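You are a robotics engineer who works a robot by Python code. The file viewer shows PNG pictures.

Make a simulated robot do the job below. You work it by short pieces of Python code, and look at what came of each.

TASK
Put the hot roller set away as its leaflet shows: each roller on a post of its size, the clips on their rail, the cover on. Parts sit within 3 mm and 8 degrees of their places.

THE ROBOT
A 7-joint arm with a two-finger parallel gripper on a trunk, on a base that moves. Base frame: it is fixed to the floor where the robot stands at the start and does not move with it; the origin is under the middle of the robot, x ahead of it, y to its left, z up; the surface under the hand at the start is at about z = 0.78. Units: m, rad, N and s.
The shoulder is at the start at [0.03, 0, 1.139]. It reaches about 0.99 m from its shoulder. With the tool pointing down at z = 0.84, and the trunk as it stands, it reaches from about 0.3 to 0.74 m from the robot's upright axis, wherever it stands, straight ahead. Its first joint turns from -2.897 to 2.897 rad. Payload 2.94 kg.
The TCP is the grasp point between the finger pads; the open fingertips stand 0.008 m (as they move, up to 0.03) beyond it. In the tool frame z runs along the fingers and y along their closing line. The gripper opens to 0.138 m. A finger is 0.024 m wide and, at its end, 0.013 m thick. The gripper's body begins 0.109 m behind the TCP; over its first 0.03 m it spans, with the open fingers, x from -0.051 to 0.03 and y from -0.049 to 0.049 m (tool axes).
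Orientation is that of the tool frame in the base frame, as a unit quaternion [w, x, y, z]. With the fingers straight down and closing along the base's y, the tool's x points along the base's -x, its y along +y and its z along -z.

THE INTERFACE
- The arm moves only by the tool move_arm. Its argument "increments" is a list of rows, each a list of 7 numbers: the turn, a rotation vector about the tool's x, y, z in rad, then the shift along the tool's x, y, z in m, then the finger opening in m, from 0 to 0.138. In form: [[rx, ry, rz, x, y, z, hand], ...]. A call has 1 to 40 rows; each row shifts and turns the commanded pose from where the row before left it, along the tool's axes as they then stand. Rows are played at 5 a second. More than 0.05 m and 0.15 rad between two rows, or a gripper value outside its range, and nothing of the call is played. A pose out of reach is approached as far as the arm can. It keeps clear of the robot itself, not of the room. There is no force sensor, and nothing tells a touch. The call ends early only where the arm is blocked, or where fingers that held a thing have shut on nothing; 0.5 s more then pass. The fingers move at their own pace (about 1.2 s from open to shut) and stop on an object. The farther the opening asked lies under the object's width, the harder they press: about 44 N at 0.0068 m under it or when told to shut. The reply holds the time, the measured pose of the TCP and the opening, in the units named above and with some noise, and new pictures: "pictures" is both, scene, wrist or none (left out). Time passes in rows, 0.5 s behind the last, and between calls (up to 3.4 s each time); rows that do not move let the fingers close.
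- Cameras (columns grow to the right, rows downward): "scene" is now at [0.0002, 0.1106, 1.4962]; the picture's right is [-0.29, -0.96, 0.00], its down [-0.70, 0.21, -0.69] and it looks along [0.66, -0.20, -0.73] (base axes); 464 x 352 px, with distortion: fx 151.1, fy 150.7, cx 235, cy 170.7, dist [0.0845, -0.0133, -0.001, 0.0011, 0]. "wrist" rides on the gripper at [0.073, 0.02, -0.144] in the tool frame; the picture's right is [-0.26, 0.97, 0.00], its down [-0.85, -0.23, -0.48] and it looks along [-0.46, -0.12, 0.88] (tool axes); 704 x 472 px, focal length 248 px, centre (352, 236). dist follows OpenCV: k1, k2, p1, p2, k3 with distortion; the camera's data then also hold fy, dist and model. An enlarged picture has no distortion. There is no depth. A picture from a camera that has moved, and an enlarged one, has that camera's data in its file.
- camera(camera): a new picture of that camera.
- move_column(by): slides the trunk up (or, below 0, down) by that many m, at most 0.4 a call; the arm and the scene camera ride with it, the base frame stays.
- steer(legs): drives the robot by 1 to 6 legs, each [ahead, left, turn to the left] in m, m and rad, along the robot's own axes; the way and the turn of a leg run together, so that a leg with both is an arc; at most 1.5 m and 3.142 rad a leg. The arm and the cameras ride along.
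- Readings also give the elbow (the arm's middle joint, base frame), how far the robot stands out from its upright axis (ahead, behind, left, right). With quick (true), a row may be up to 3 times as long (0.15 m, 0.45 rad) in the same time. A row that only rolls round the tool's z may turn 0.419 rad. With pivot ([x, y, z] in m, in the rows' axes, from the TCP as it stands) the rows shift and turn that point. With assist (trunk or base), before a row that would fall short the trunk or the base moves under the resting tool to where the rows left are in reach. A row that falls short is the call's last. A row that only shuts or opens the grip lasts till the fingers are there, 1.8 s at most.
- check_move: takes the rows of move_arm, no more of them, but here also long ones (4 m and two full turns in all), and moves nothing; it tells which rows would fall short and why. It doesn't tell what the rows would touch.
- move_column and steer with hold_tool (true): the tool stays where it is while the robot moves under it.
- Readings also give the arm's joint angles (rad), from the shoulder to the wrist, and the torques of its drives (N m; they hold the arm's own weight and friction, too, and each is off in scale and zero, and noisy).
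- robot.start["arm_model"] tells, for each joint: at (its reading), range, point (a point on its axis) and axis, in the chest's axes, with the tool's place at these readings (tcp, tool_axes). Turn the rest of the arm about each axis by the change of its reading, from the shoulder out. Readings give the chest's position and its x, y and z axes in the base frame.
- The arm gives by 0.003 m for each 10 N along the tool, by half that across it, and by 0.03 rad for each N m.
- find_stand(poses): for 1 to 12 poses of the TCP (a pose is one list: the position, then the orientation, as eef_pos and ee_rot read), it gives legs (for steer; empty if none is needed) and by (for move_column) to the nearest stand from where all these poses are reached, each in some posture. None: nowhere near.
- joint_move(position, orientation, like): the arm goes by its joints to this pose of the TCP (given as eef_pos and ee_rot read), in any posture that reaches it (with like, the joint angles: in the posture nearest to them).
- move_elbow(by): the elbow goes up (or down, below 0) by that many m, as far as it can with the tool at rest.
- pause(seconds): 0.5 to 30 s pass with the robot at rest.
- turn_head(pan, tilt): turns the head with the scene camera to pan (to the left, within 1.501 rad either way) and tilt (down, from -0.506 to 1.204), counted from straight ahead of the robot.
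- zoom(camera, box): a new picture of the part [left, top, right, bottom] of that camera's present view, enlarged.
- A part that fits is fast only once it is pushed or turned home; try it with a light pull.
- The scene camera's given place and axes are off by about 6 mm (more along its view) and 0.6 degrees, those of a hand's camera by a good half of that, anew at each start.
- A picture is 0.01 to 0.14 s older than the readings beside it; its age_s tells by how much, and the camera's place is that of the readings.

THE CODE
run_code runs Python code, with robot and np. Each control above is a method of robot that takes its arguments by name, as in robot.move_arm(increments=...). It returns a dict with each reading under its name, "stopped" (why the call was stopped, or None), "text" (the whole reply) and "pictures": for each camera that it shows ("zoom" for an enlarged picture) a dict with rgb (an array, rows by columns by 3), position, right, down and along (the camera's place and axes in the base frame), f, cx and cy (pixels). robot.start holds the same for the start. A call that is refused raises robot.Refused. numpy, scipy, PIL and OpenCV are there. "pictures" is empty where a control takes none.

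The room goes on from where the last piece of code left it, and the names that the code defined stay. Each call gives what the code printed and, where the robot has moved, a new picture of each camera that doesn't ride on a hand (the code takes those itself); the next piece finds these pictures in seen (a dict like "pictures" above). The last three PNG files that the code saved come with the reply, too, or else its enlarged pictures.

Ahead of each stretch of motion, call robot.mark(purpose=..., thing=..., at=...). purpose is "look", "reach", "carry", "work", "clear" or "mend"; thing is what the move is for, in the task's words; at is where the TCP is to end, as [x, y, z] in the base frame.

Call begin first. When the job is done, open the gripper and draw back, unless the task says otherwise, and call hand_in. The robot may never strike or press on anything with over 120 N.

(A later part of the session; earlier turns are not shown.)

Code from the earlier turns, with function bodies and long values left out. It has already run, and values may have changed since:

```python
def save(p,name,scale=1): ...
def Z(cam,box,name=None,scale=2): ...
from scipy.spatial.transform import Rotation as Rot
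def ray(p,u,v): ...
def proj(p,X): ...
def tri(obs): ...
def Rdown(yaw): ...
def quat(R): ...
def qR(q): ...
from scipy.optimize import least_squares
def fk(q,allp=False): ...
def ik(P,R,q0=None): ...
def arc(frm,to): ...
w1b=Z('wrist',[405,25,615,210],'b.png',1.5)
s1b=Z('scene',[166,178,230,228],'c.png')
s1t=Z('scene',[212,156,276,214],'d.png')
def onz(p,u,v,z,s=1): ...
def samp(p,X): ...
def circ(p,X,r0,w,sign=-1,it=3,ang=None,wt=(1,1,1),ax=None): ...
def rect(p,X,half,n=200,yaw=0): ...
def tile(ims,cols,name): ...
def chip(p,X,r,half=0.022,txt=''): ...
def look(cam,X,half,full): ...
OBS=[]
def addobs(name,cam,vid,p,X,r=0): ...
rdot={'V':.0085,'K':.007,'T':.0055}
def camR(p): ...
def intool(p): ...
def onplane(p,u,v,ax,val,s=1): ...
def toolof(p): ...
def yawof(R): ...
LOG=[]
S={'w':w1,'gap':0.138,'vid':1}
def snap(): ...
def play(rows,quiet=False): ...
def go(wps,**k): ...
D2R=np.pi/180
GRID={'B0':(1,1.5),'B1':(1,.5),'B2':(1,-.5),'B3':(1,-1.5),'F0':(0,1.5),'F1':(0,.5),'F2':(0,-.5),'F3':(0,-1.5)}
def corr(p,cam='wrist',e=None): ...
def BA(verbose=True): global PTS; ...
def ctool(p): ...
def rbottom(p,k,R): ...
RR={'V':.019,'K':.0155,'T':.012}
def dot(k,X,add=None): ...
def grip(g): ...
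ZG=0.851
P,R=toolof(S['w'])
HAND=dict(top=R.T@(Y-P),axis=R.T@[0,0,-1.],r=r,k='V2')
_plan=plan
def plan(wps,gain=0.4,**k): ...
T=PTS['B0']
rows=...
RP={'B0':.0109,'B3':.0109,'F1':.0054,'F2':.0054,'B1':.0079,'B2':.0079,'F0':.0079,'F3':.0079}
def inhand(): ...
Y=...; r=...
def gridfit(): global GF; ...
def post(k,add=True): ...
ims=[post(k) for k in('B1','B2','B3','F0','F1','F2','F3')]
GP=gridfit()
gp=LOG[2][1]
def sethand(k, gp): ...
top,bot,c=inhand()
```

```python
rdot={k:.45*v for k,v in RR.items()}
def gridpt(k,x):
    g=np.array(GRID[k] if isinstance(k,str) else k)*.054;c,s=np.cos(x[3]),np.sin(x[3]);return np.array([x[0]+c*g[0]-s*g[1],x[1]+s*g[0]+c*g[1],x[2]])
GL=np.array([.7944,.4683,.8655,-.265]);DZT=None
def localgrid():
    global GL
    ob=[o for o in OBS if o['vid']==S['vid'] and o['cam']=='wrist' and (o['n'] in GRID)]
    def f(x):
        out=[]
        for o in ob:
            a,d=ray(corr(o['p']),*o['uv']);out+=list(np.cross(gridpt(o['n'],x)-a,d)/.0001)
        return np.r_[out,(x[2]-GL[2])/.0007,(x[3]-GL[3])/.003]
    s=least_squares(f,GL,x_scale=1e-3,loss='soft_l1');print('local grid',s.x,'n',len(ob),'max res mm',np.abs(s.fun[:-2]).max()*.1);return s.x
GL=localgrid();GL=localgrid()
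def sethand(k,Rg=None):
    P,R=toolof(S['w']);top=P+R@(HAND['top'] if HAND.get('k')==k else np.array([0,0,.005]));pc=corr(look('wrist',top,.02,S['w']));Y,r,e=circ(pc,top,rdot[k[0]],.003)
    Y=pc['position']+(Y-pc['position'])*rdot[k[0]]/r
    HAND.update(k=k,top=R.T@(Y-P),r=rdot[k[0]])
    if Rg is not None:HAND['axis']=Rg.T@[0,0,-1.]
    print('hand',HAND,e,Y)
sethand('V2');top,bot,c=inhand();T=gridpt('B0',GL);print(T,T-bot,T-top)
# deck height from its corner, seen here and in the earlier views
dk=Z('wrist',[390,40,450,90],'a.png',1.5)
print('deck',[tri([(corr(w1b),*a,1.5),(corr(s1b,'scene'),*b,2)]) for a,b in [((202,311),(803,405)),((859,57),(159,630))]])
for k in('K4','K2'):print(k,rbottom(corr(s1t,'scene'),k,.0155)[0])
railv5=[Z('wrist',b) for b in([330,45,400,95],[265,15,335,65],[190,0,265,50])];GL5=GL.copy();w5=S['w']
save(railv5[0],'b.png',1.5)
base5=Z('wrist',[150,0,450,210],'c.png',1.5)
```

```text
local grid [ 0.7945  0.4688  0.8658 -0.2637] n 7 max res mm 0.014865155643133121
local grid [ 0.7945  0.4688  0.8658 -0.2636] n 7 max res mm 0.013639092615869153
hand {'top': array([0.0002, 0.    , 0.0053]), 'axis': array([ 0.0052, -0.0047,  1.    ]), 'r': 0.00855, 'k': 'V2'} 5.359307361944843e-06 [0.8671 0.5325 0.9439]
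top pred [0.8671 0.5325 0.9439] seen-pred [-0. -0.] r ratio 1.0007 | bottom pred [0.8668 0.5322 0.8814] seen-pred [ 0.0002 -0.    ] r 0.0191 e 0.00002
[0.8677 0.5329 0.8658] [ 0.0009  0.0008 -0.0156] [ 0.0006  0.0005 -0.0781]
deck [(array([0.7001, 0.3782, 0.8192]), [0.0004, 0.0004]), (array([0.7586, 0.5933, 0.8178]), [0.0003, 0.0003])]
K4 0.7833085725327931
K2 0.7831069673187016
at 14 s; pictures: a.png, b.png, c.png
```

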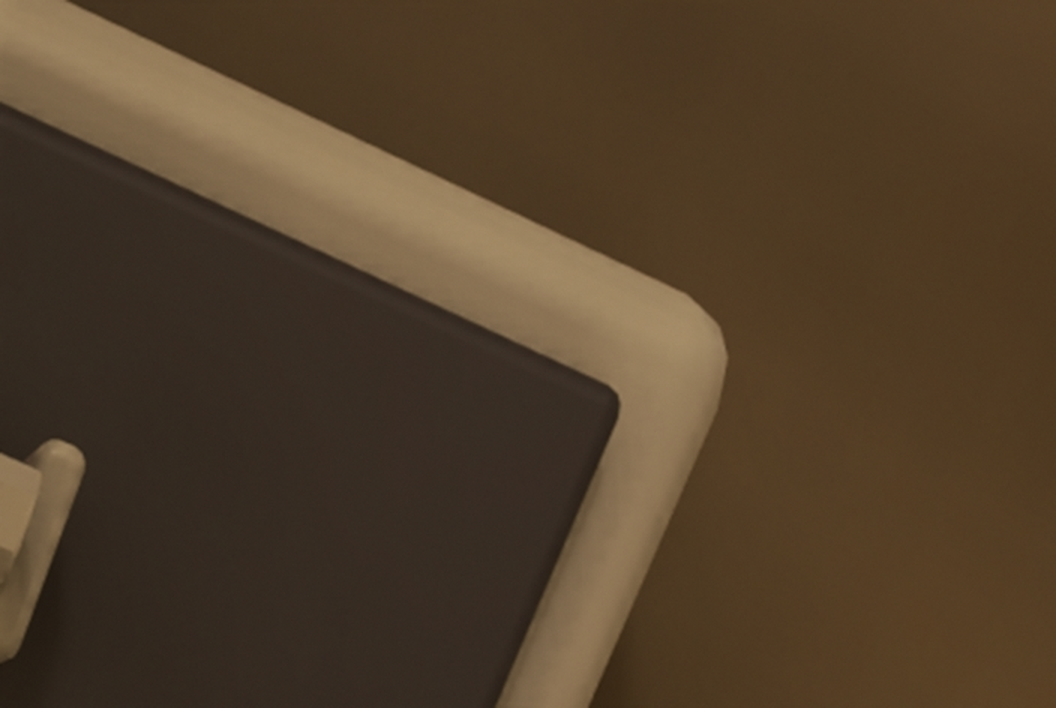

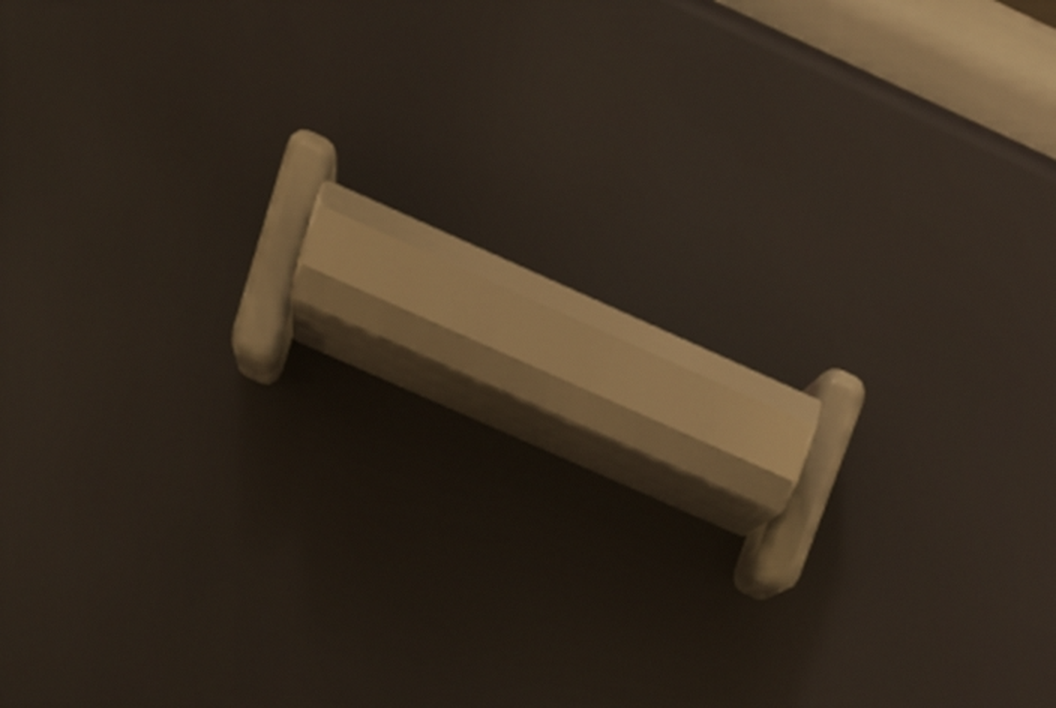

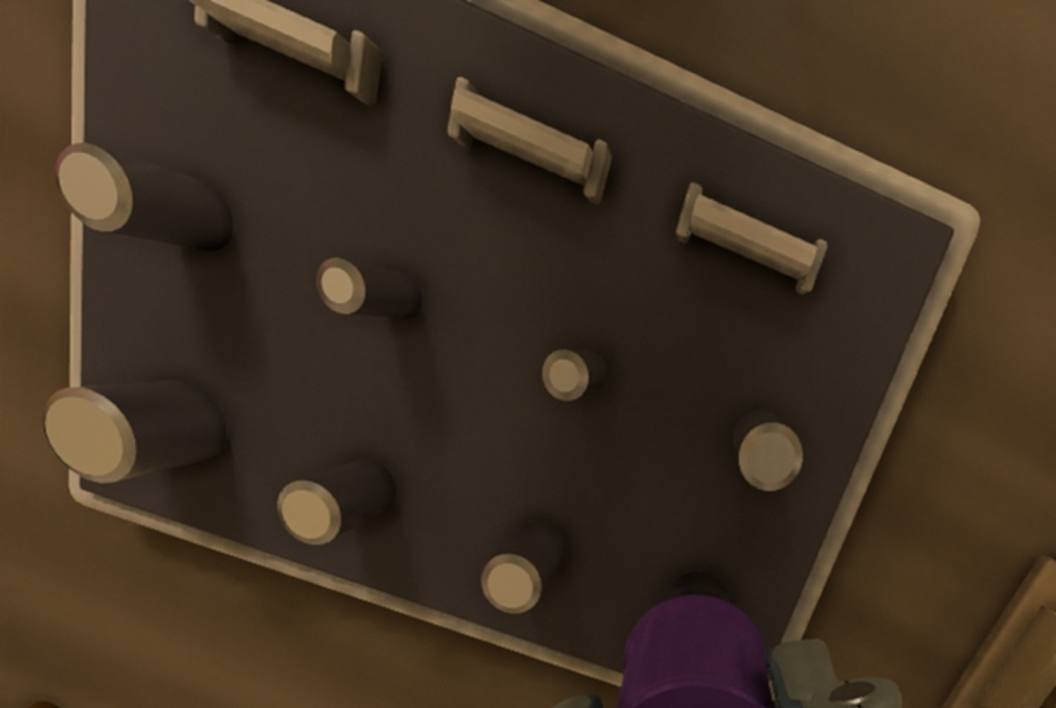

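```python
def insert(k,zdot=0.8815,ff=(0,0)):
    P,R=toolof(S['w']);top=P+R@HAND['top'];bot=top+R@HAND['axis']*.0625;T=gridpt(k,GL);d=(T-(.7*bot+.3*top))[:2]+ff;print('shift',d)
    assert np.linalg.norm(d)<.005
    xy=P[:2]+d;z=P[2]+zdot-top[2]
    r=go([([*xy,P[2]-.008],None,None,.012),([*xy,z],None,None,.013)],blend=.004,acc=.007,gain=0)
    print('aim',xy,z);return r
insert('B0');top,bot,c=inhand();tile(c,2,'a.png');save(S['w'],'b.png',1.5);s=Z('scene',[160,176,204,216],'c.png')
```

```text
shift [0.0008 0.0007]
7 rows; t 15.6 stopped None tcp [0.8678 0.5325 0.8876] eef [0.8685, 0.5338, 0.8869] yaw 19.94 z-axis [-0.0025 -0.0008] gap 0.0383 
  tq [2.02, -16.61, 1.99, -7.66, -0.27, -0.28, 0.07] chest [0.312, 0.4514, 1.1382]
aim [0.8682 0.5332] 0.8867829226414359
top pred [0.8676 0.5324 0.8823] seen-pred [-0. -0.] r ratio 1.0008 | bottom pred [0.8672 0.532  0.8198] seen-pred [0.0003 0.    ] r 0.0191 e 0.00003
at 16 s; pictures: scene, a.png, b.png, c.png
```

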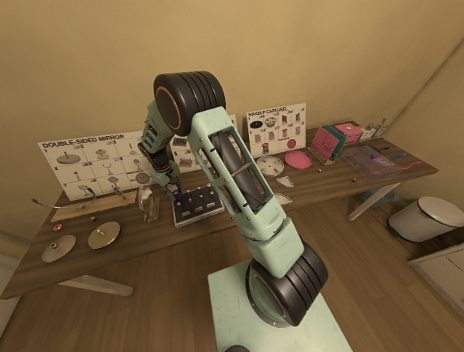

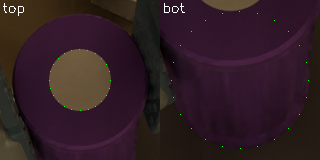

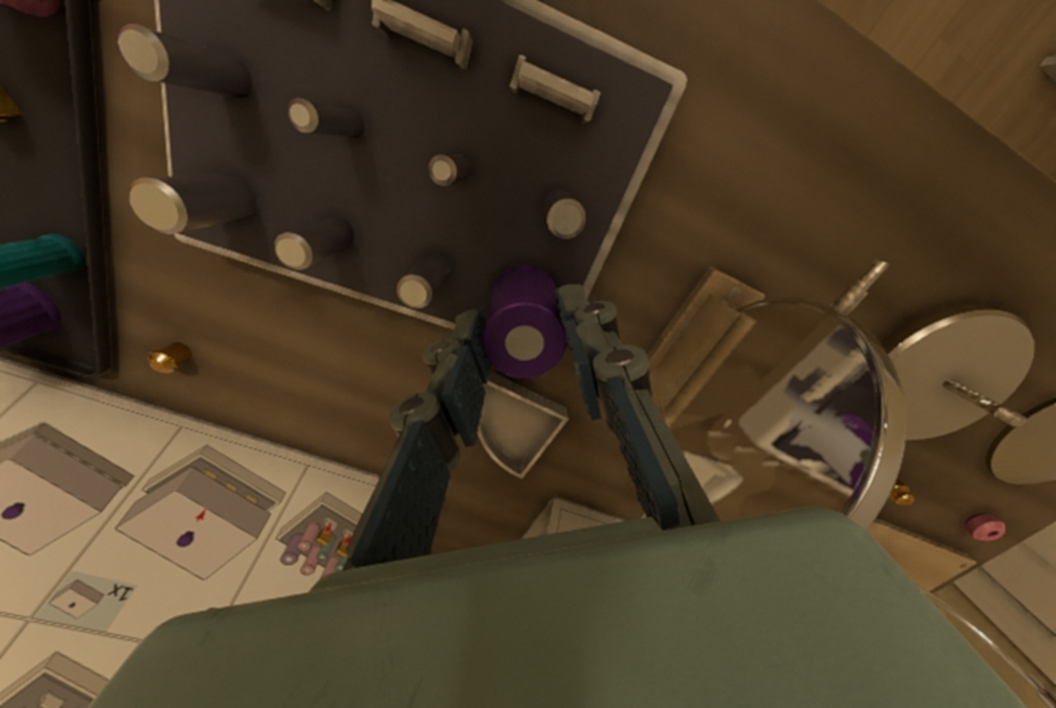

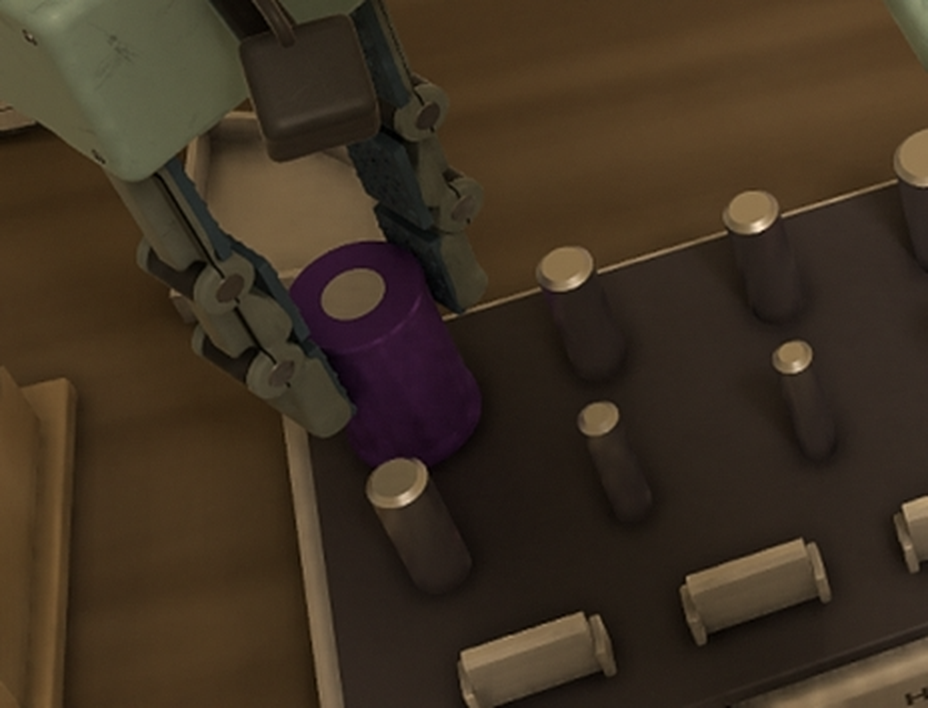

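```python
ims=[post(k) for k in('B1','B2','B3','F0','F1','F2','F3')];print(localgrid())
robot.mark(purpose='work',thing='large purple roller',at=[0.868,0.533,0.885])
def nudge(dz,g=None,n=1):
    P,R=toolof(S['w']);d=R.T@[0,0,dz/n];return play([[0,0,0,*map(float,d),S['gap'] if g is None else g]]*n)
nudge(-0.003);top,bot,c=inhand();tile(c,2,'a.png')
```

```text
B1 [ 0.     -0.0007] 0.008 2e-05 True
B2 [-0.     -0.0007] 0.008 2e-05 True
B3 [-0.     -0.0008] 0.011 2e-05 True
F0 [ 0.     -0.0006] 0.008 2e-05 True
F1 [ 0.     -0.0006] 0.0055 1e-05 True
F2 [-0.     -0.0007] 0.0055 1e-05 True
F3 [-0.     -0.0007] 0.008 1e-05 True
local grid [ 0.7944  0.4678  0.8656 -0.2652] n 7 max res mm 0.03180074229626462
[ 0.7944  0.4678  0.8656 -0.2652]
1 rows; t 16.0 stopped None tcp [0.868  0.532  0.8869] eef [0.8684, 0.5337, 0.8868] yaw 19.90 z-axis [-0.0011  0.0022] gap 0.0383 
  tq [2.07, -13.31, 1.95, -7.1, -0.07, -0.53, 0.05] chest [0.3117, 0.4502, 1.1382]
top pred [0.8678 0.5319 0.8816] seen-pred [-0. -0.] r ratio 1.0013 | bottom pred [0.8675 0.5317 0.8191] seen-pred [ 0.0003 -0.    ] r 0.0190 e 0.00002
at 16 s; pictures: scene, a.png
```

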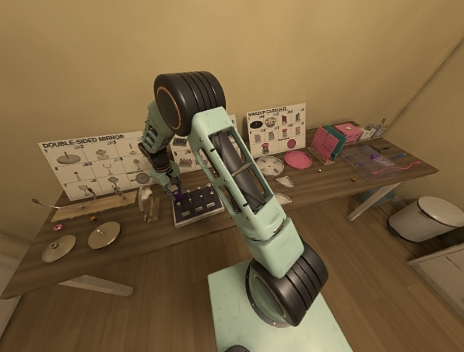

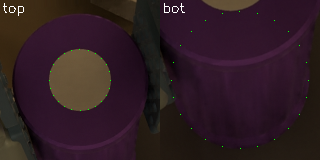

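```python
NAME={'V':'large purple roller','K':'medium pink roller','T':'small teal roller'}
def release(thing,g,z=0.942):
    P,R=toolof(S['w']);robot.mark(purpose='clear',thing=thing,at=[float(P[0]),float(P[1]),z])
    S['gap']=g;return play([[0,0,0,0,0,0,g]]+plan([([P[0],P[1],z],None,None)],gain=0))
def sdot(k,X):
    full=robot.camera(camera='scene')['pictures']['scene'];pc=corr(look('scene',X,.03,full),'scene');Y,r,e=circ(pc,X,rdot[k[0]],.004);return Y,r,e,chip(pc,Y,r,txt='s '+k)
def wdot(k,X):
    pc=corr(look('wrist',X,.02,S['w']));Y,r,e=circ(pc,X,rdot[k[0]],.004);c=chip(pc,Y,r,txt=k)
    Y3=pc['position']+(Y-pc['position'])*rdot[k[0]]/r
    print(k,'seen',Y,'off',(Y-X)[:2],'z by size %.4f'%Y3[2],'e %.5f'%e);return Y,Y3,e,c
ZT=0.847;ZS=0.8818
def approach(k,yaw,g):
    X=np.r_[PTS[k][:2],ZT];P,R=toolof(S['w'])
    robot.mark(purpose='reach',thing=NAME[k[0]],at=[float(X[0]),float(X[1]),ZG])
    go([([X[0],X[1],0.942],yaw*D2R,g),([X[0],X[1],0.897],None,None)],blend=.04)
    Y,Y3,e,c=wdot(k,X);return Y,(np.linalg.norm(Y-X)<.004 and e<1e-4 and abs(Y3[2]-ZT)<.004),c
release(NAME['V'],0.052)
_,_,_,c0=wdot('V2',np.r_[gridpt('B0',GL)[:2],ZS])
_,_,_,c1=wdot('V1',np.r_[PTS['V1'][:2],ZT])
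Y,ok,c2=approach('V1',0,0.056);print(ok)
tile([c0,c1,c2],3,'a.png');save(S['w'],'b.png',1.5)
```

```text
5 rows; t 17.6 stopped None tcp [0.8681 0.5297 0.9389] eef [0.8676, 0.531, 0.9387] yaw 19.91 z-axis [-0.0004  0.0041] gap 0.0522 
  tq [2.35, -17.23, 1.71, -9.19, -0.14, 0.03, 0.05] chest [0.3119, 0.4514, 1.1395]
V2 seen [0.8679 0.5304 0.8818] off [ 0.0002 -0.0026] z by size 0.8831 e 0.00001
V1 seen [0.9165 0.1854 0.847 ] off [-0.0011 -0.0005] z by size 0.8480 e 0.00003
14 rows; t 20.8 stopped None tcp [0.9181 0.1883 0.8971] eef [0.9195, 0.1893, 0.896] yaw 0.41 z-axis [-0.0031 -0.0057] gap 0.0547 
  tq [1.93, -22.28, 0.95, -9.17, -0.21, -0.07, 0.07] chest [0.3121, 0.4515, 1.1395]
V1 seen [0.9158 0.1856 0.847 ] off [-0.0017 -0.0004] z by size 0.8465 e 0.00000
True
at 21 s; pictures: scene, a.png, b.png
```

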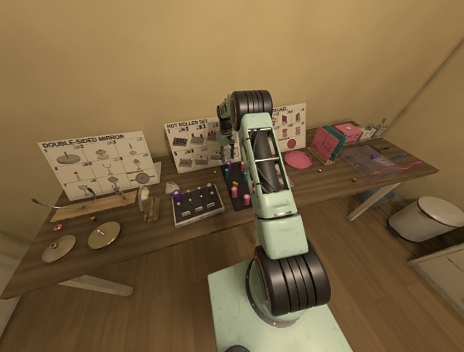

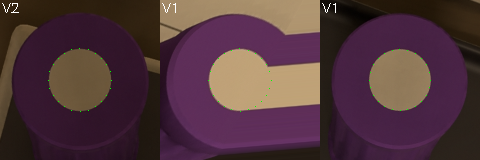

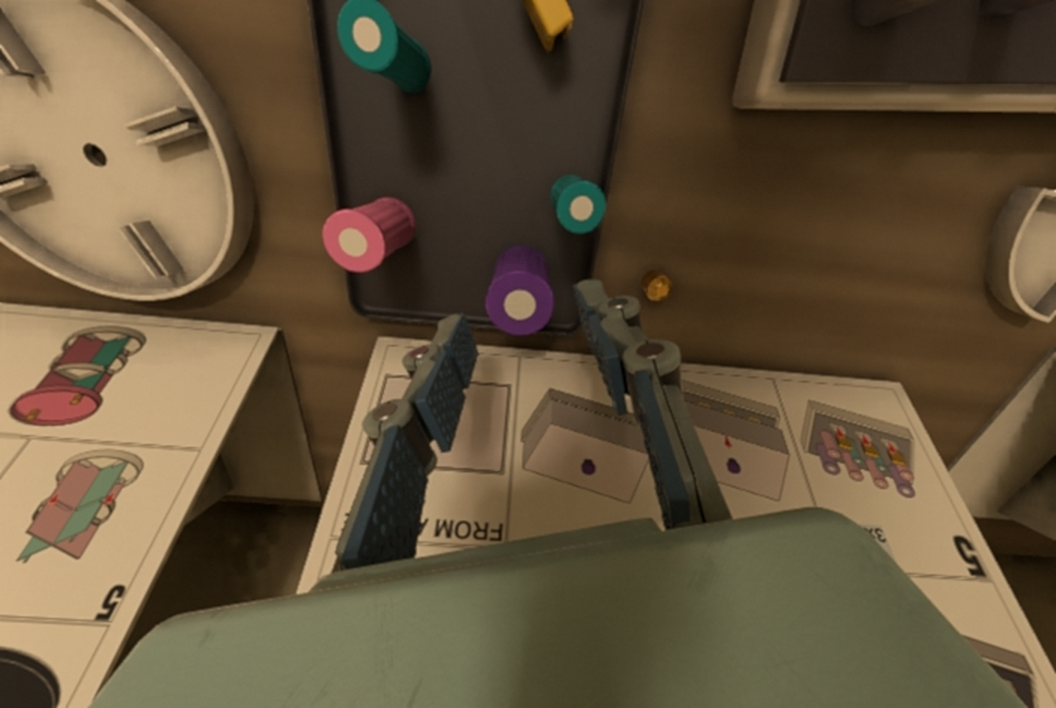

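```python
def go(wps,gain=0.1,**k): return play(plan(wps,gain=gain,**k))
def grasp(k,Y):
    P,R=toolof(S['w'])
    go([([Y[0],Y[1],P[2]-.015],None,None,.02),([Y[0],Y[1],ZG],None,None,.02)],blend=.007,gain=0)
    Y2,Y3,e,c=wdot(k,Y);P,R=toolof(S['w'])
    assert np.linalg.norm((Y2-P)[:2])<.004 and e<1e-4
    r=grip(2*RR[k[0]]-.006);P,R=toolof(S['w']);sethand(k,R)
    assert abs(r['finger_gap']-2*RR[k[0]])<.003
def carry(pk,yaw,ztr=0.98):
    P,R=toolof(S['w']);T=gridpt(pk,GL);k=HAND['k']
    robot.mark(purpose='carry',thing=NAME[k[0]],at=[float(T[0]),float(T[1]),0.887])
    go([([P[0],P[1],0.92],None,None),([P[0],P[1],ztr],None,None),([T[0],T[1],ztr],yaw*D2R,None),([T[0],T[1],0.948],None,None)],blend=[0.001,0.05,0.03])
FILLED={'B0':'V'}
def vis(X):
    u,v=proj(S['w'],X);return 15<u<689 and 15<v<330
def hover(pk):
    global GL
    for k in GRID: PTS[k]=gridpt(k,GL)
    ims=[post(k) for k in GRID if k!=pk and k not in FILLED and vis(PTS[k])]
    GL=localgrid()
    for k in FILLED:
        X=np.r_[gridpt(k,GL)[:2],ZS]
        if vis(X): ims.append(wdot(FILLED[k]+'@'+k,X)[3])
    top,bot,c=inhand();print('target-bottom',gridpt(pk,GL)-bot);tile(ims+c,6,'a.png');save(S['w'],'b.png',1.5)
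def carry(pk,yaw,ztr=0.985):
    P,R=toolof(S['w']);T=gridpt(pk,GL);k=HAND['k']
    robot.mark(purpose='carry',thing=NAME[k[0]],at=[float(T[0]),float(T[1]),0.887])
    go([([P[0],P[1],ztr],None,None),([T[0],T[1],ztr],yaw*D2R,None),([T[0],T[1],0.948],None,None)],blend=[0.055,0.03])
grasp('V1',Y);carry('B3',20);hover('B3');s=Z('scene',[166,165,236,228],'c.png')
```

```text
4 rows; t 21.9 stopped None tcp [0.9146 0.1857 0.8504] eef [0.9149, 0.186, 0.8502] yaw 0.46 z-axis [-0.0041 -0.005 ] gap 0.0547 
  tq [2.16, -22.77, 1.03, -9.27, -0.24, -0.07, 0.09] chest [0.3121, 0.4514, 1.1395]
V1 seen [0.9147 0.186  0.847 ] off [-0.0011  0.0005] z by size 0.8458 e 0.00000
1 rows; t 23.1 stopped None tcp [0.9142 0.1857 0.8523] eef [0.9149, 0.186, 0.8504] yaw -0.11 z-axis [-0.0019 -0.0049] gap 0.0374 
  tq [2.03, -22.0, 0.89, -9.07, -0.2, 0.03, 0.1] chest [0.312, 0.4515, 1.1395]
hand {'top': array([-0.0007, -0.0002,  0.0049]), 'axis': array([-0.0019,  0.0049,  1.    ]), 'r': 0.00855, 'k': 'V1'} 4.759027783966113e-06 [0.9149 0.1854 0.8473]
15 rows; t 26.5 stopped None tcp [0.8255 0.3784 0.9464] eef [0.8276, 0.3779, 0.9463] yaw 19.89 z-axis [-0.0022 -0.0016] gap 0.0374 
  tq [2.06, -16.23, 1.15, -8.61, -0.22, -0.04, 0.07] chest [0.3121, 0.4515, 1.1395]
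B1 [-0.0014  0.0002] 0.008 1e-05 True
B2 [-0.0032  0.0014] 0.0078 0.00018 False
F0 [-0.0013  0.0003] 0.008 2e-05 True
F1 [-0.0014  0.0003] 0.0055 1e-05 True
F2 [-0.0016  0.0004] 0.0055 1e-05 True
F3 [-0.0017  0.0004] 0.008 2e-05 True
local grid [ 0.793   0.4691  0.8658 -0.2662] n 5 max res mm 0.031854324007922485
V@B0 seen [0.8665 0.5337 0.8818] off [0.0001 0.0006] z by size 0.8833 e 0.00000
top pred [0.8262 0.3784 0.9415] seen-pred [0. 0.] r ratio 1.0015 | bottom pred [0.8261 0.3787 0.879 ] seen-pred [0.0002 0.0001] r 0.0190 e 0.00002
target-bottom [-0.0023 -0.0019 -0.0132]
at 27 s; pictures: scene, a.png, b.png, c.png
```

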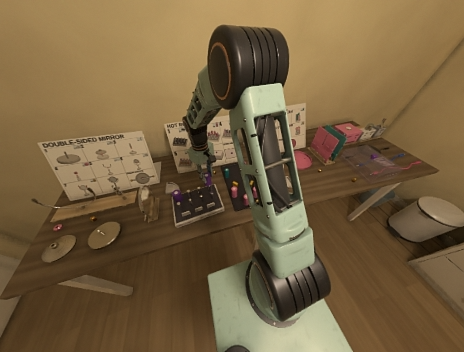

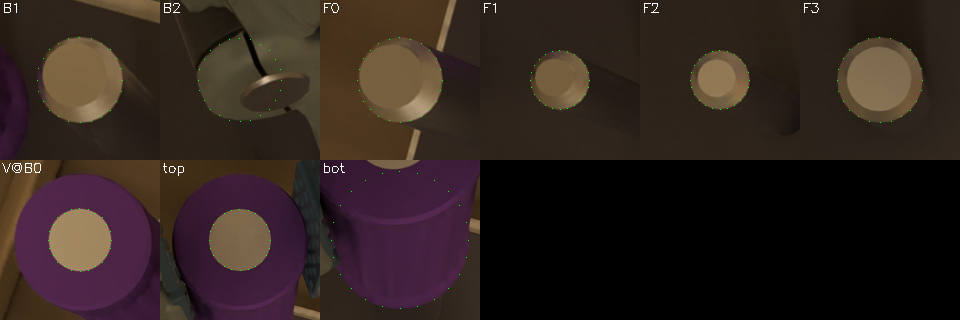

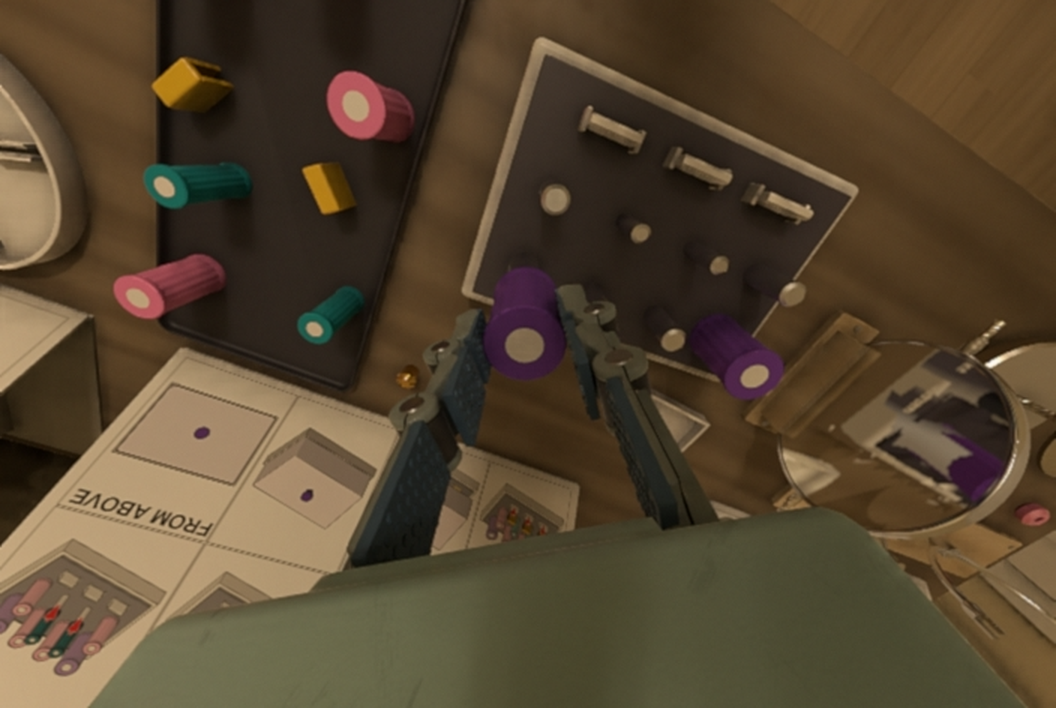

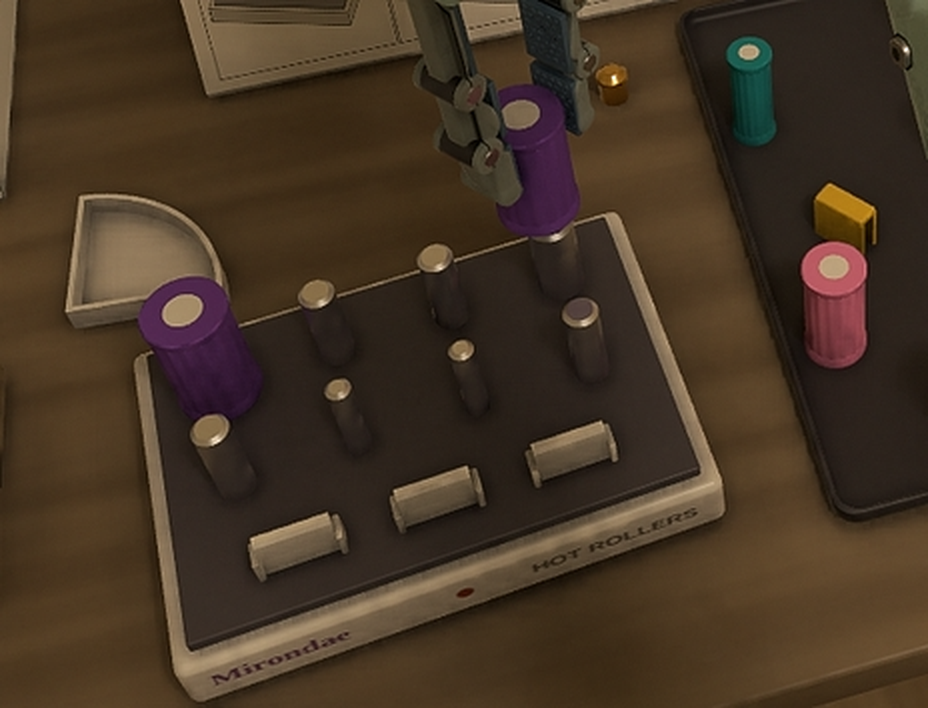

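```python
VIEWS=[dict(w=w5,GL=GL5,rails=railv5)]
def railshots():
    c=[gridpt((-1.0,y),GL)-[0,0,.02] for y in(1.11,0,-1.11)]
    VIEWS.append(dict(w=S['w'],GL=GL.copy(),rails=[look('wrist',x,.026,S['w']) if vis(x) else None for x in c]))
railshots()
insert('B3',zdot=0.8795);top,bot,c=inhand();tile(c,2,'a.png');save(S['w'],'b.png',1.5)
```

```text
shift [-0.0024 -0.0018]
7 rows; t 28.2 stopped None tcp [0.8235 0.3746 0.8866] eef [0.8255, 0.3752, 0.8881] yaw 20.00 z-axis [-0.0008 -0.0024] gap 0.0374 
  tq [2.27, -14.07, 0.38, -6.96, -0.52, -0.68, 0.09] chest [0.3114, 0.4499, 1.1393]
aim [0.8231 0.3766] 0.8844344206661838
top pred [0.8242 0.3746 0.8817] seen-pred [0.0001 0.    ] r ratio 1.0009 | bottom pred [0.8242 0.3748 0.8192] seen-pred [0.     0.0001] r 0.0190 e 0.00003
at 28 s; pictures: scene, a.png, b.png
```

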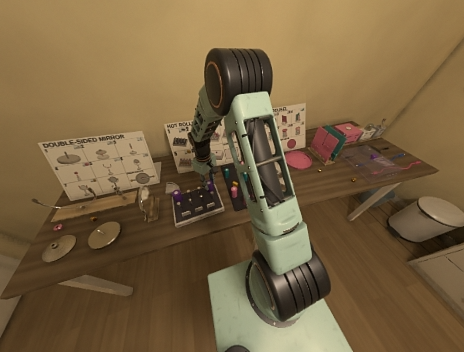

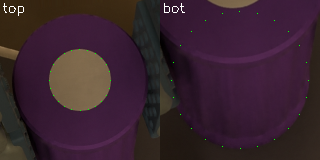

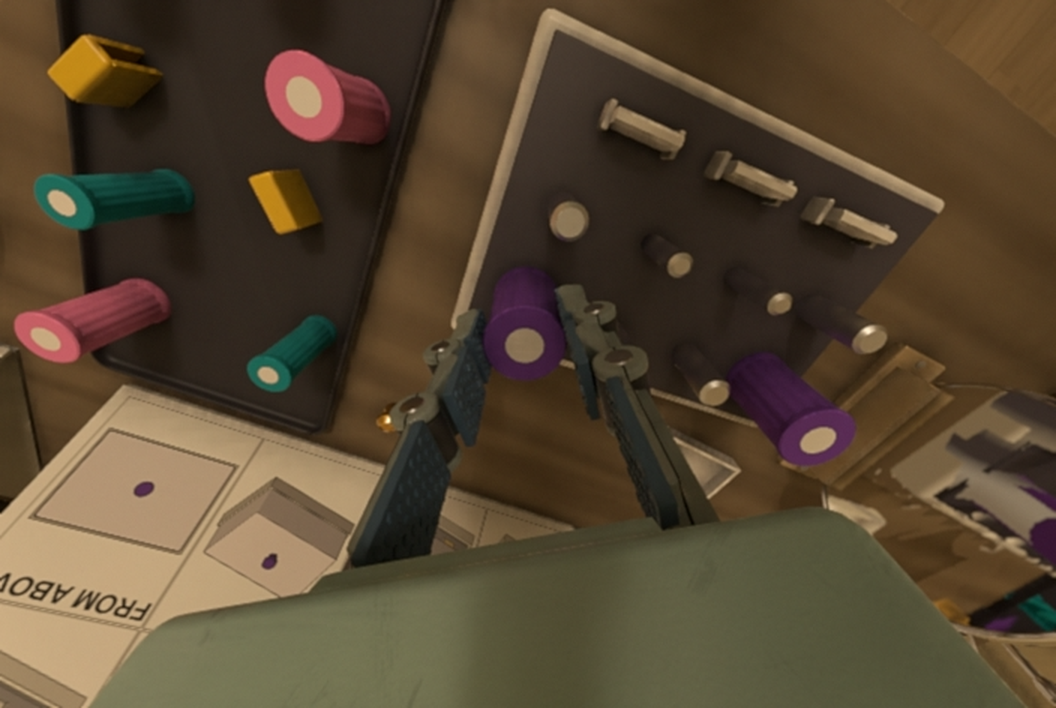

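```python
hover('B3');railshots();FILLED['B3']='V'
release(NAME['V'],0.050)
Y,ok,c2=approach('K1',30,0.050);print(ok)
if ok:
    grasp('K1',Y);carry('B1',30);hover('B1');s=Z('scene',[166,165,236,228],'c.png')
else: save(S['w'],'b.png',1.5)
```

```text
B1 [-0.0001 -0.002 ] 0.008 2e-05 True
B2 [-0.0015  0.0008] 0.0083 0.00012 False
F0 [-0.0001 -0.0024] 0.008 1e-05 True
F1 [ 0.0001 -0.0022] 0.0055 1e-05 True
F2 [ 0.0002 -0.0019] 0.0055 1e-05 True
F3 [ 0.0004 -0.0017] 0.008 2e-05 True
local grid [ 0.7934  0.4676  0.8651 -0.2649] n 5 max res mm 0.0171862750788683
V@B0 seen [0.8662 0.5315 0.8818] off [-0.0004 -0.0001] z by size 0.8821 e 0.00000
top pred [0.8242 0.3746 0.8817] seen-pred [0.0001 0.    ] r ratio 1.0007 | bottom pred [0.8242 0.3748 0.8192] seen-pred [0.     0.0001] r 0.0190 e 0.00002
target-bottom [0.0001 0.0004 0.0459]
5 rows; t 29.8 stopped None tcp [0.8243 0.3741 0.939 ] eef [0.8243, 0.3754, 0.9402] yaw 19.99 z-axis [ 0.0012 -0.0038] gap 0.0501 
  tq [1.98, -15.69, 1.52, -9.02, -0.18, 0.05, 0.07] chest [0.314, 0.4514, 1.1379]
12 rows; t 32.7 stopped None tcp [0.8649 0.1116 0.8972] eef [0.8647, 0.1128, 0.8974] yaw 30.07 z-axis [ 0.0034 -0.0015] gap 0.0501 
  tq [1.97, -21.37, 1.61, -9.15, -0.17, -0.14, 0.09] chest [0.3141, 0.4513, 1.1379]
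K1 seen [0.862  0.1112 0.847 ] off [-0.0009 -0.0005] z by size 0.8456 e 0.00000
True
4 rows; t 33.8 stopped None tcp [0.8606 0.1127 0.8519] eef [0.8607, 0.1118, 0.8515] yaw 30.22 z-axis [ 0.0034 -0.0019] gap 0.0501 
  tq [2.14, -22.02, 1.87, -8.65, -0.18, -0.14, 0.06] chest [0.314, 0.4514, 1.1379]
K1 seen [0.8607 0.1123 0.847 ] off [-0.0013  0.0011] z by size 0.8462 e 0.00000
1 rows; t 35.0 stopped None tcp [0.8606 0.1127 0.8519] eef [0.8607, 0.1118, 0.8515] yaw 30.22 z-axis [ 0.0034 -0.0017] gap 0.0307 
  tq [1.9, -21.82, 1.91, -8.6, -0.25, 0.02, 0.08] chest [0.314, 0.4514, 1.1379]
hand {'top': array([-0.0003, -0.0002,  0.0058]), 'axis': array([0.0021, 0.0032, 1.    ]), 'r': 0.006975, 'k': 'K1'} 7.91728735396232e-07 [0.861  0.1127 0.8461]
19 rows; t 39.2 stopped None tcp [0.8532 0.4802 0.9468] eef [0.8534, 0.4797, 0.9468] yaw 30.13 z-axis [-0.001   0.0011] gap 0.0307 
  tq [2.0, -17.44, 1.65, -8.55, -0.24, -0.13, 0.05] chest [0.3141, 0.4514, 1.1379]
B2 [0.0013 0.0008] 0.0081 1e-05 True
F0 [0.0012 0.0012] 0.0081 1e-05 True
F1 [0.0011 0.001 ] 0.0056 1e-05 True
F2 [0.0011 0.0008] 0.0056 1e-05 True
F3 [0.001  0.0006] 0.008 2e-05 True
local grid [ 0.7944  0.4685  0.8659 -0.2646] n 5 max res mm 0.030448476243720435
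V@B0 seen [0.8687 0.5318 0.8818] off [ 0.001  -0.0007] z by size 0.9128 e 0.00038
V@B3 seen [0.8255 0.3754 0.8818] off [ 0.0001 -0.0008] z by size 0.8830 e 0.00000
top pred [0.8535 0.4802 0.941 ] seen-pred [0. 0.] r ratio 1.0002 | bottom pred [0.8533 0.4804 0.8785] seen-pred [ 0.0001 -0.0001] r 0.0156 e 0.00002
target-bottom [ 0.0003  0.     -0.0126]
at 39 s; pictures: scene, a.png, b.png, c.png
```

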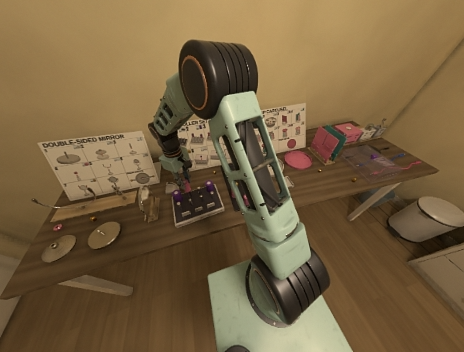

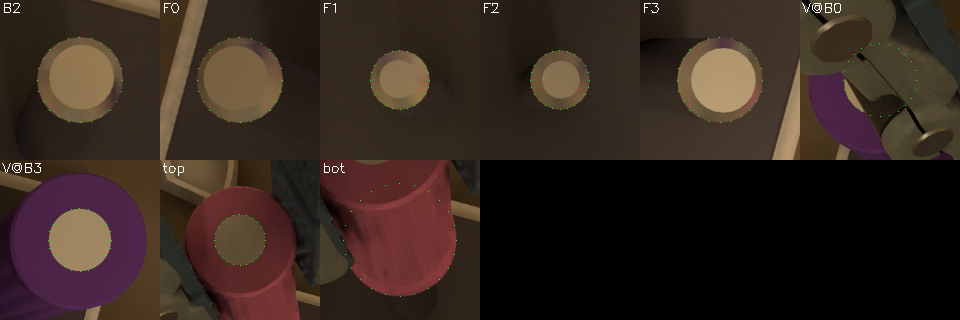

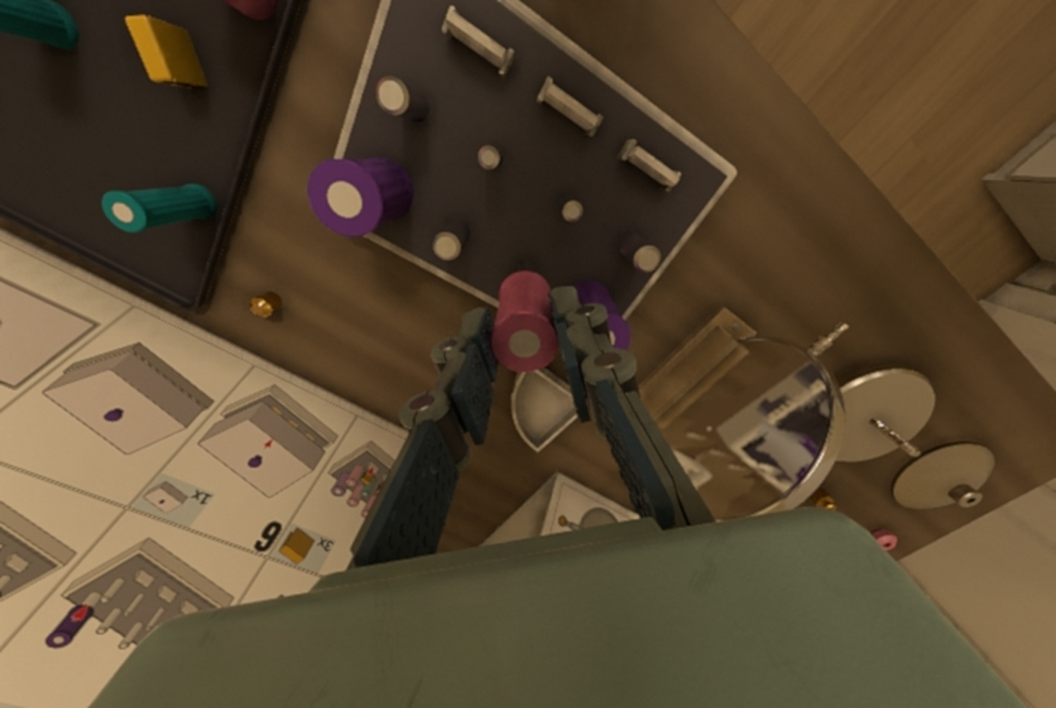

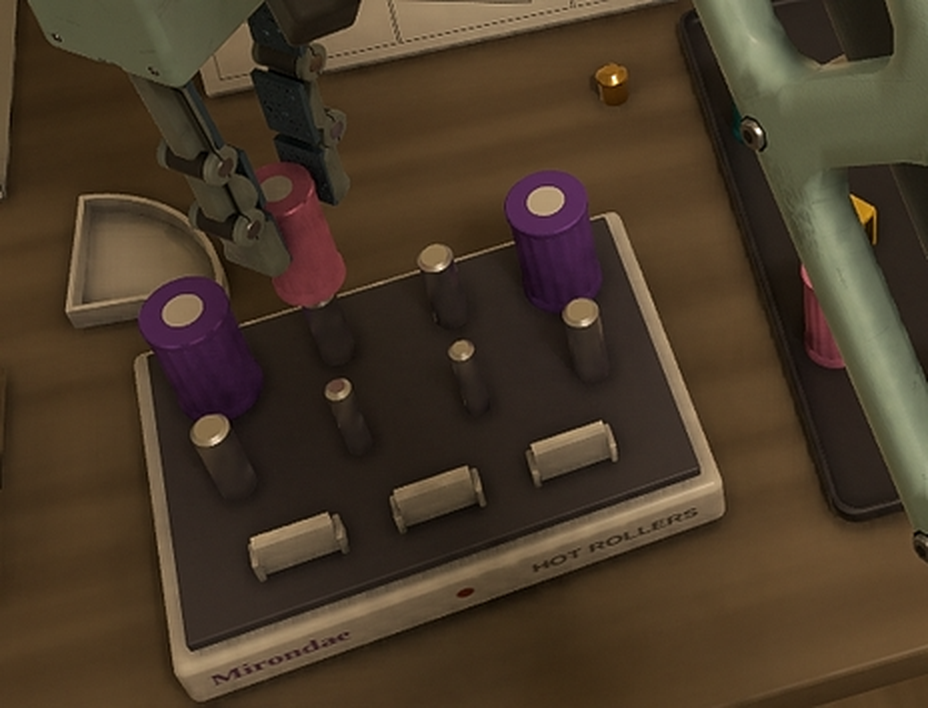

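```python
_play=play
def play(rows,quiet=False):
    r=_play(rows,quiet);assert r['stopped'] is None,r['text'];return r
def seat(pk):
    insert(pk,zdot=GL[2]+0.014);top,bot,c=inhand();k=HAND['k']
    Y,Y3,e,c=wdot(k,top);ok=abs(Y3[2]-ZS)<.002 and e<1e-4
    if not ok: save(S['w'],'b.png',1.5)
    assert ok,'not seated'
    FILLED[pk]=k[0];release(NAME[k[0]],2*RR[k[0]]+.014)
def fetch(k,yaw,pk,yaw2):
    Y,ok,c2=approach(k,yaw,2*RR[k[0]]+.019)
    if ok:
        grasp(k,Y);carry(pk,yaw2);hover(pk);railshots();Z('scene',[166,165,236,228],'c.png')
    else: print('NOT where expected');save(S['w'],'b.png',1.5)
railshots();seat('B1');fetch('K2',30,'B2',30)
```

```text
shift [0.0002 0.0001]
7 rows; t 40.8 stopped None tcp [0.8521 0.4796 0.8877] eef [0.8536, 0.4797, 0.8878] yaw 30.17 z-axis [0.0001 0.0007] gap 0.0307 
  tq [3.15, -15.48, 1.19, -6.56, -0.36, 0.02, 0.02] chest [0.3136, 0.4515, 1.138]
aim [0.8535 0.4803] 0.8857518182068134
top pred [0.8524 0.4796 0.8819] seen-pred [-0.0001 -0.0001] r ratio 1.0034 | bottom pred [0.8522 0.4797 0.8194] seen-pred [0.0004 0.0001] r 0.0156 e 0.00002
K1 seen [0.8523 0.4795 0.8819] off [-0.0001 -0.0001] z by size 0.8823 e 0.00000
5 rows; t 42.7 stopped None tcp [0.8518 0.4802 0.9398] eef [0.8527, 0.4782, 0.9401] yaw 30.10 z-axis [0.0001 0.0025] gap 0.0447 
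  tq [2.0, -16.56, 1.81, -8.8, -0.15, 0.04, 0.03] chest [0.314, 0.4514, 1.1379]
11 rows; t 45.2 stopped None tcp [0.7379 0.2741 0.8973] eef [0.7388, 0.2748, 0.898] yaw 29.69 z-axis [-0.003  -0.0054] gap 0.0506 
  tq [1.81, -14.01, 0.67, -7.59, -0.27, -0.07, 0.06] chest [0.314, 0.4514, 1.1379]
K2 seen [0.7358 0.275  0.847 ] off [-0.0012 -0.0012] z by size 0.8455 e 0.00000
4 rows; t 46.3 stopped None tcp [0.7358 0.2766 0.8513] eef [0.736, 0.2763, 0.8517] yaw 29.66 z-axis [-0.0038 -0.0054] gap 0.0506 
  tq [1.9, -15.19, 1.26, -6.52, -0.28, -0.12, 0.11] chest [0.314, 0.4514, 1.1379]
K2 seen [0.7358 0.2762 0.847 ] off [-0.0001  0.0012] z by size 0.8459 e 0.00000
1 rows; t 47.5 stopped None tcp [0.7356 0.2761 0.8513] eef [0.7357, 0.2758, 0.8517] yaw 29.66 z-axis [-0.0039 -0.0053] gap 0.031 
  tq [2.2, -15.06, 1.24, -6.55, -0.2, -0.07, 0.06] chest [0.314, 0.4514, 1.1379]
hand {'top': array([-0.0012, -0.0001,  0.0054]), 'axis': array([-0.006 ,  0.0027,  1.    ]), 'r': 0.006975, 'k': 'K2'} 2.28807406210587e-06 [0.7366 0.2766 0.846 ]
14 rows; t 50.7 stopped None tcp [0.8397 0.4278 0.9472] eef [0.8405, 0.4288, 0.9487] yaw 30.13 z-axis [ 0.0038 -0.0011] gap 0.031 
  tq [2.17, -16.77, 1.78, -8.47, -0.22, -0.06, 0.03] chest [0.3141, 0.4514, 1.1379]
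F0 [ 0.0002 -0.0019] 0.008 2e-05 True
F1 [ 0.0003 -0.0015] 0.0055 1e-05 True
F2 [ 0.0003 -0.0012] 0.0055 1e-05 True
F3 [ 0.0004 -0.0009] 0.008 1e-05 True
local grid [ 0.7949  0.4674  0.8646 -0.2652] n 4 max res mm 0.018018094918803573
V@B0 seen [0.8676 0.5313 0.8818] off [-0.0006 -0.0002] z by size 0.8818 e 0.00000
V@B3 seen [0.8255 0.3747 0.8818] off [-0.0002 -0.0004] z by size 0.8818 e 0.00000
K@B1 seen [0.8576 0.4804 0.8818] off [0.0036 0.0011] z by size 0.8916 e 0.00049
top pred [0.8408 0.4283 0.9418] seen-pred [ 0. -0.] r ratio 1.0034 | bottom pred [0.8413 0.4286 0.8793] seen-pred [ 0.     -0.0002] r 0.0155 e 0.00000
target-bottom [-0.0014 -0.0014 -0.0147]
at 51 s; pictures: scene, a.png, b.png, c.png
```

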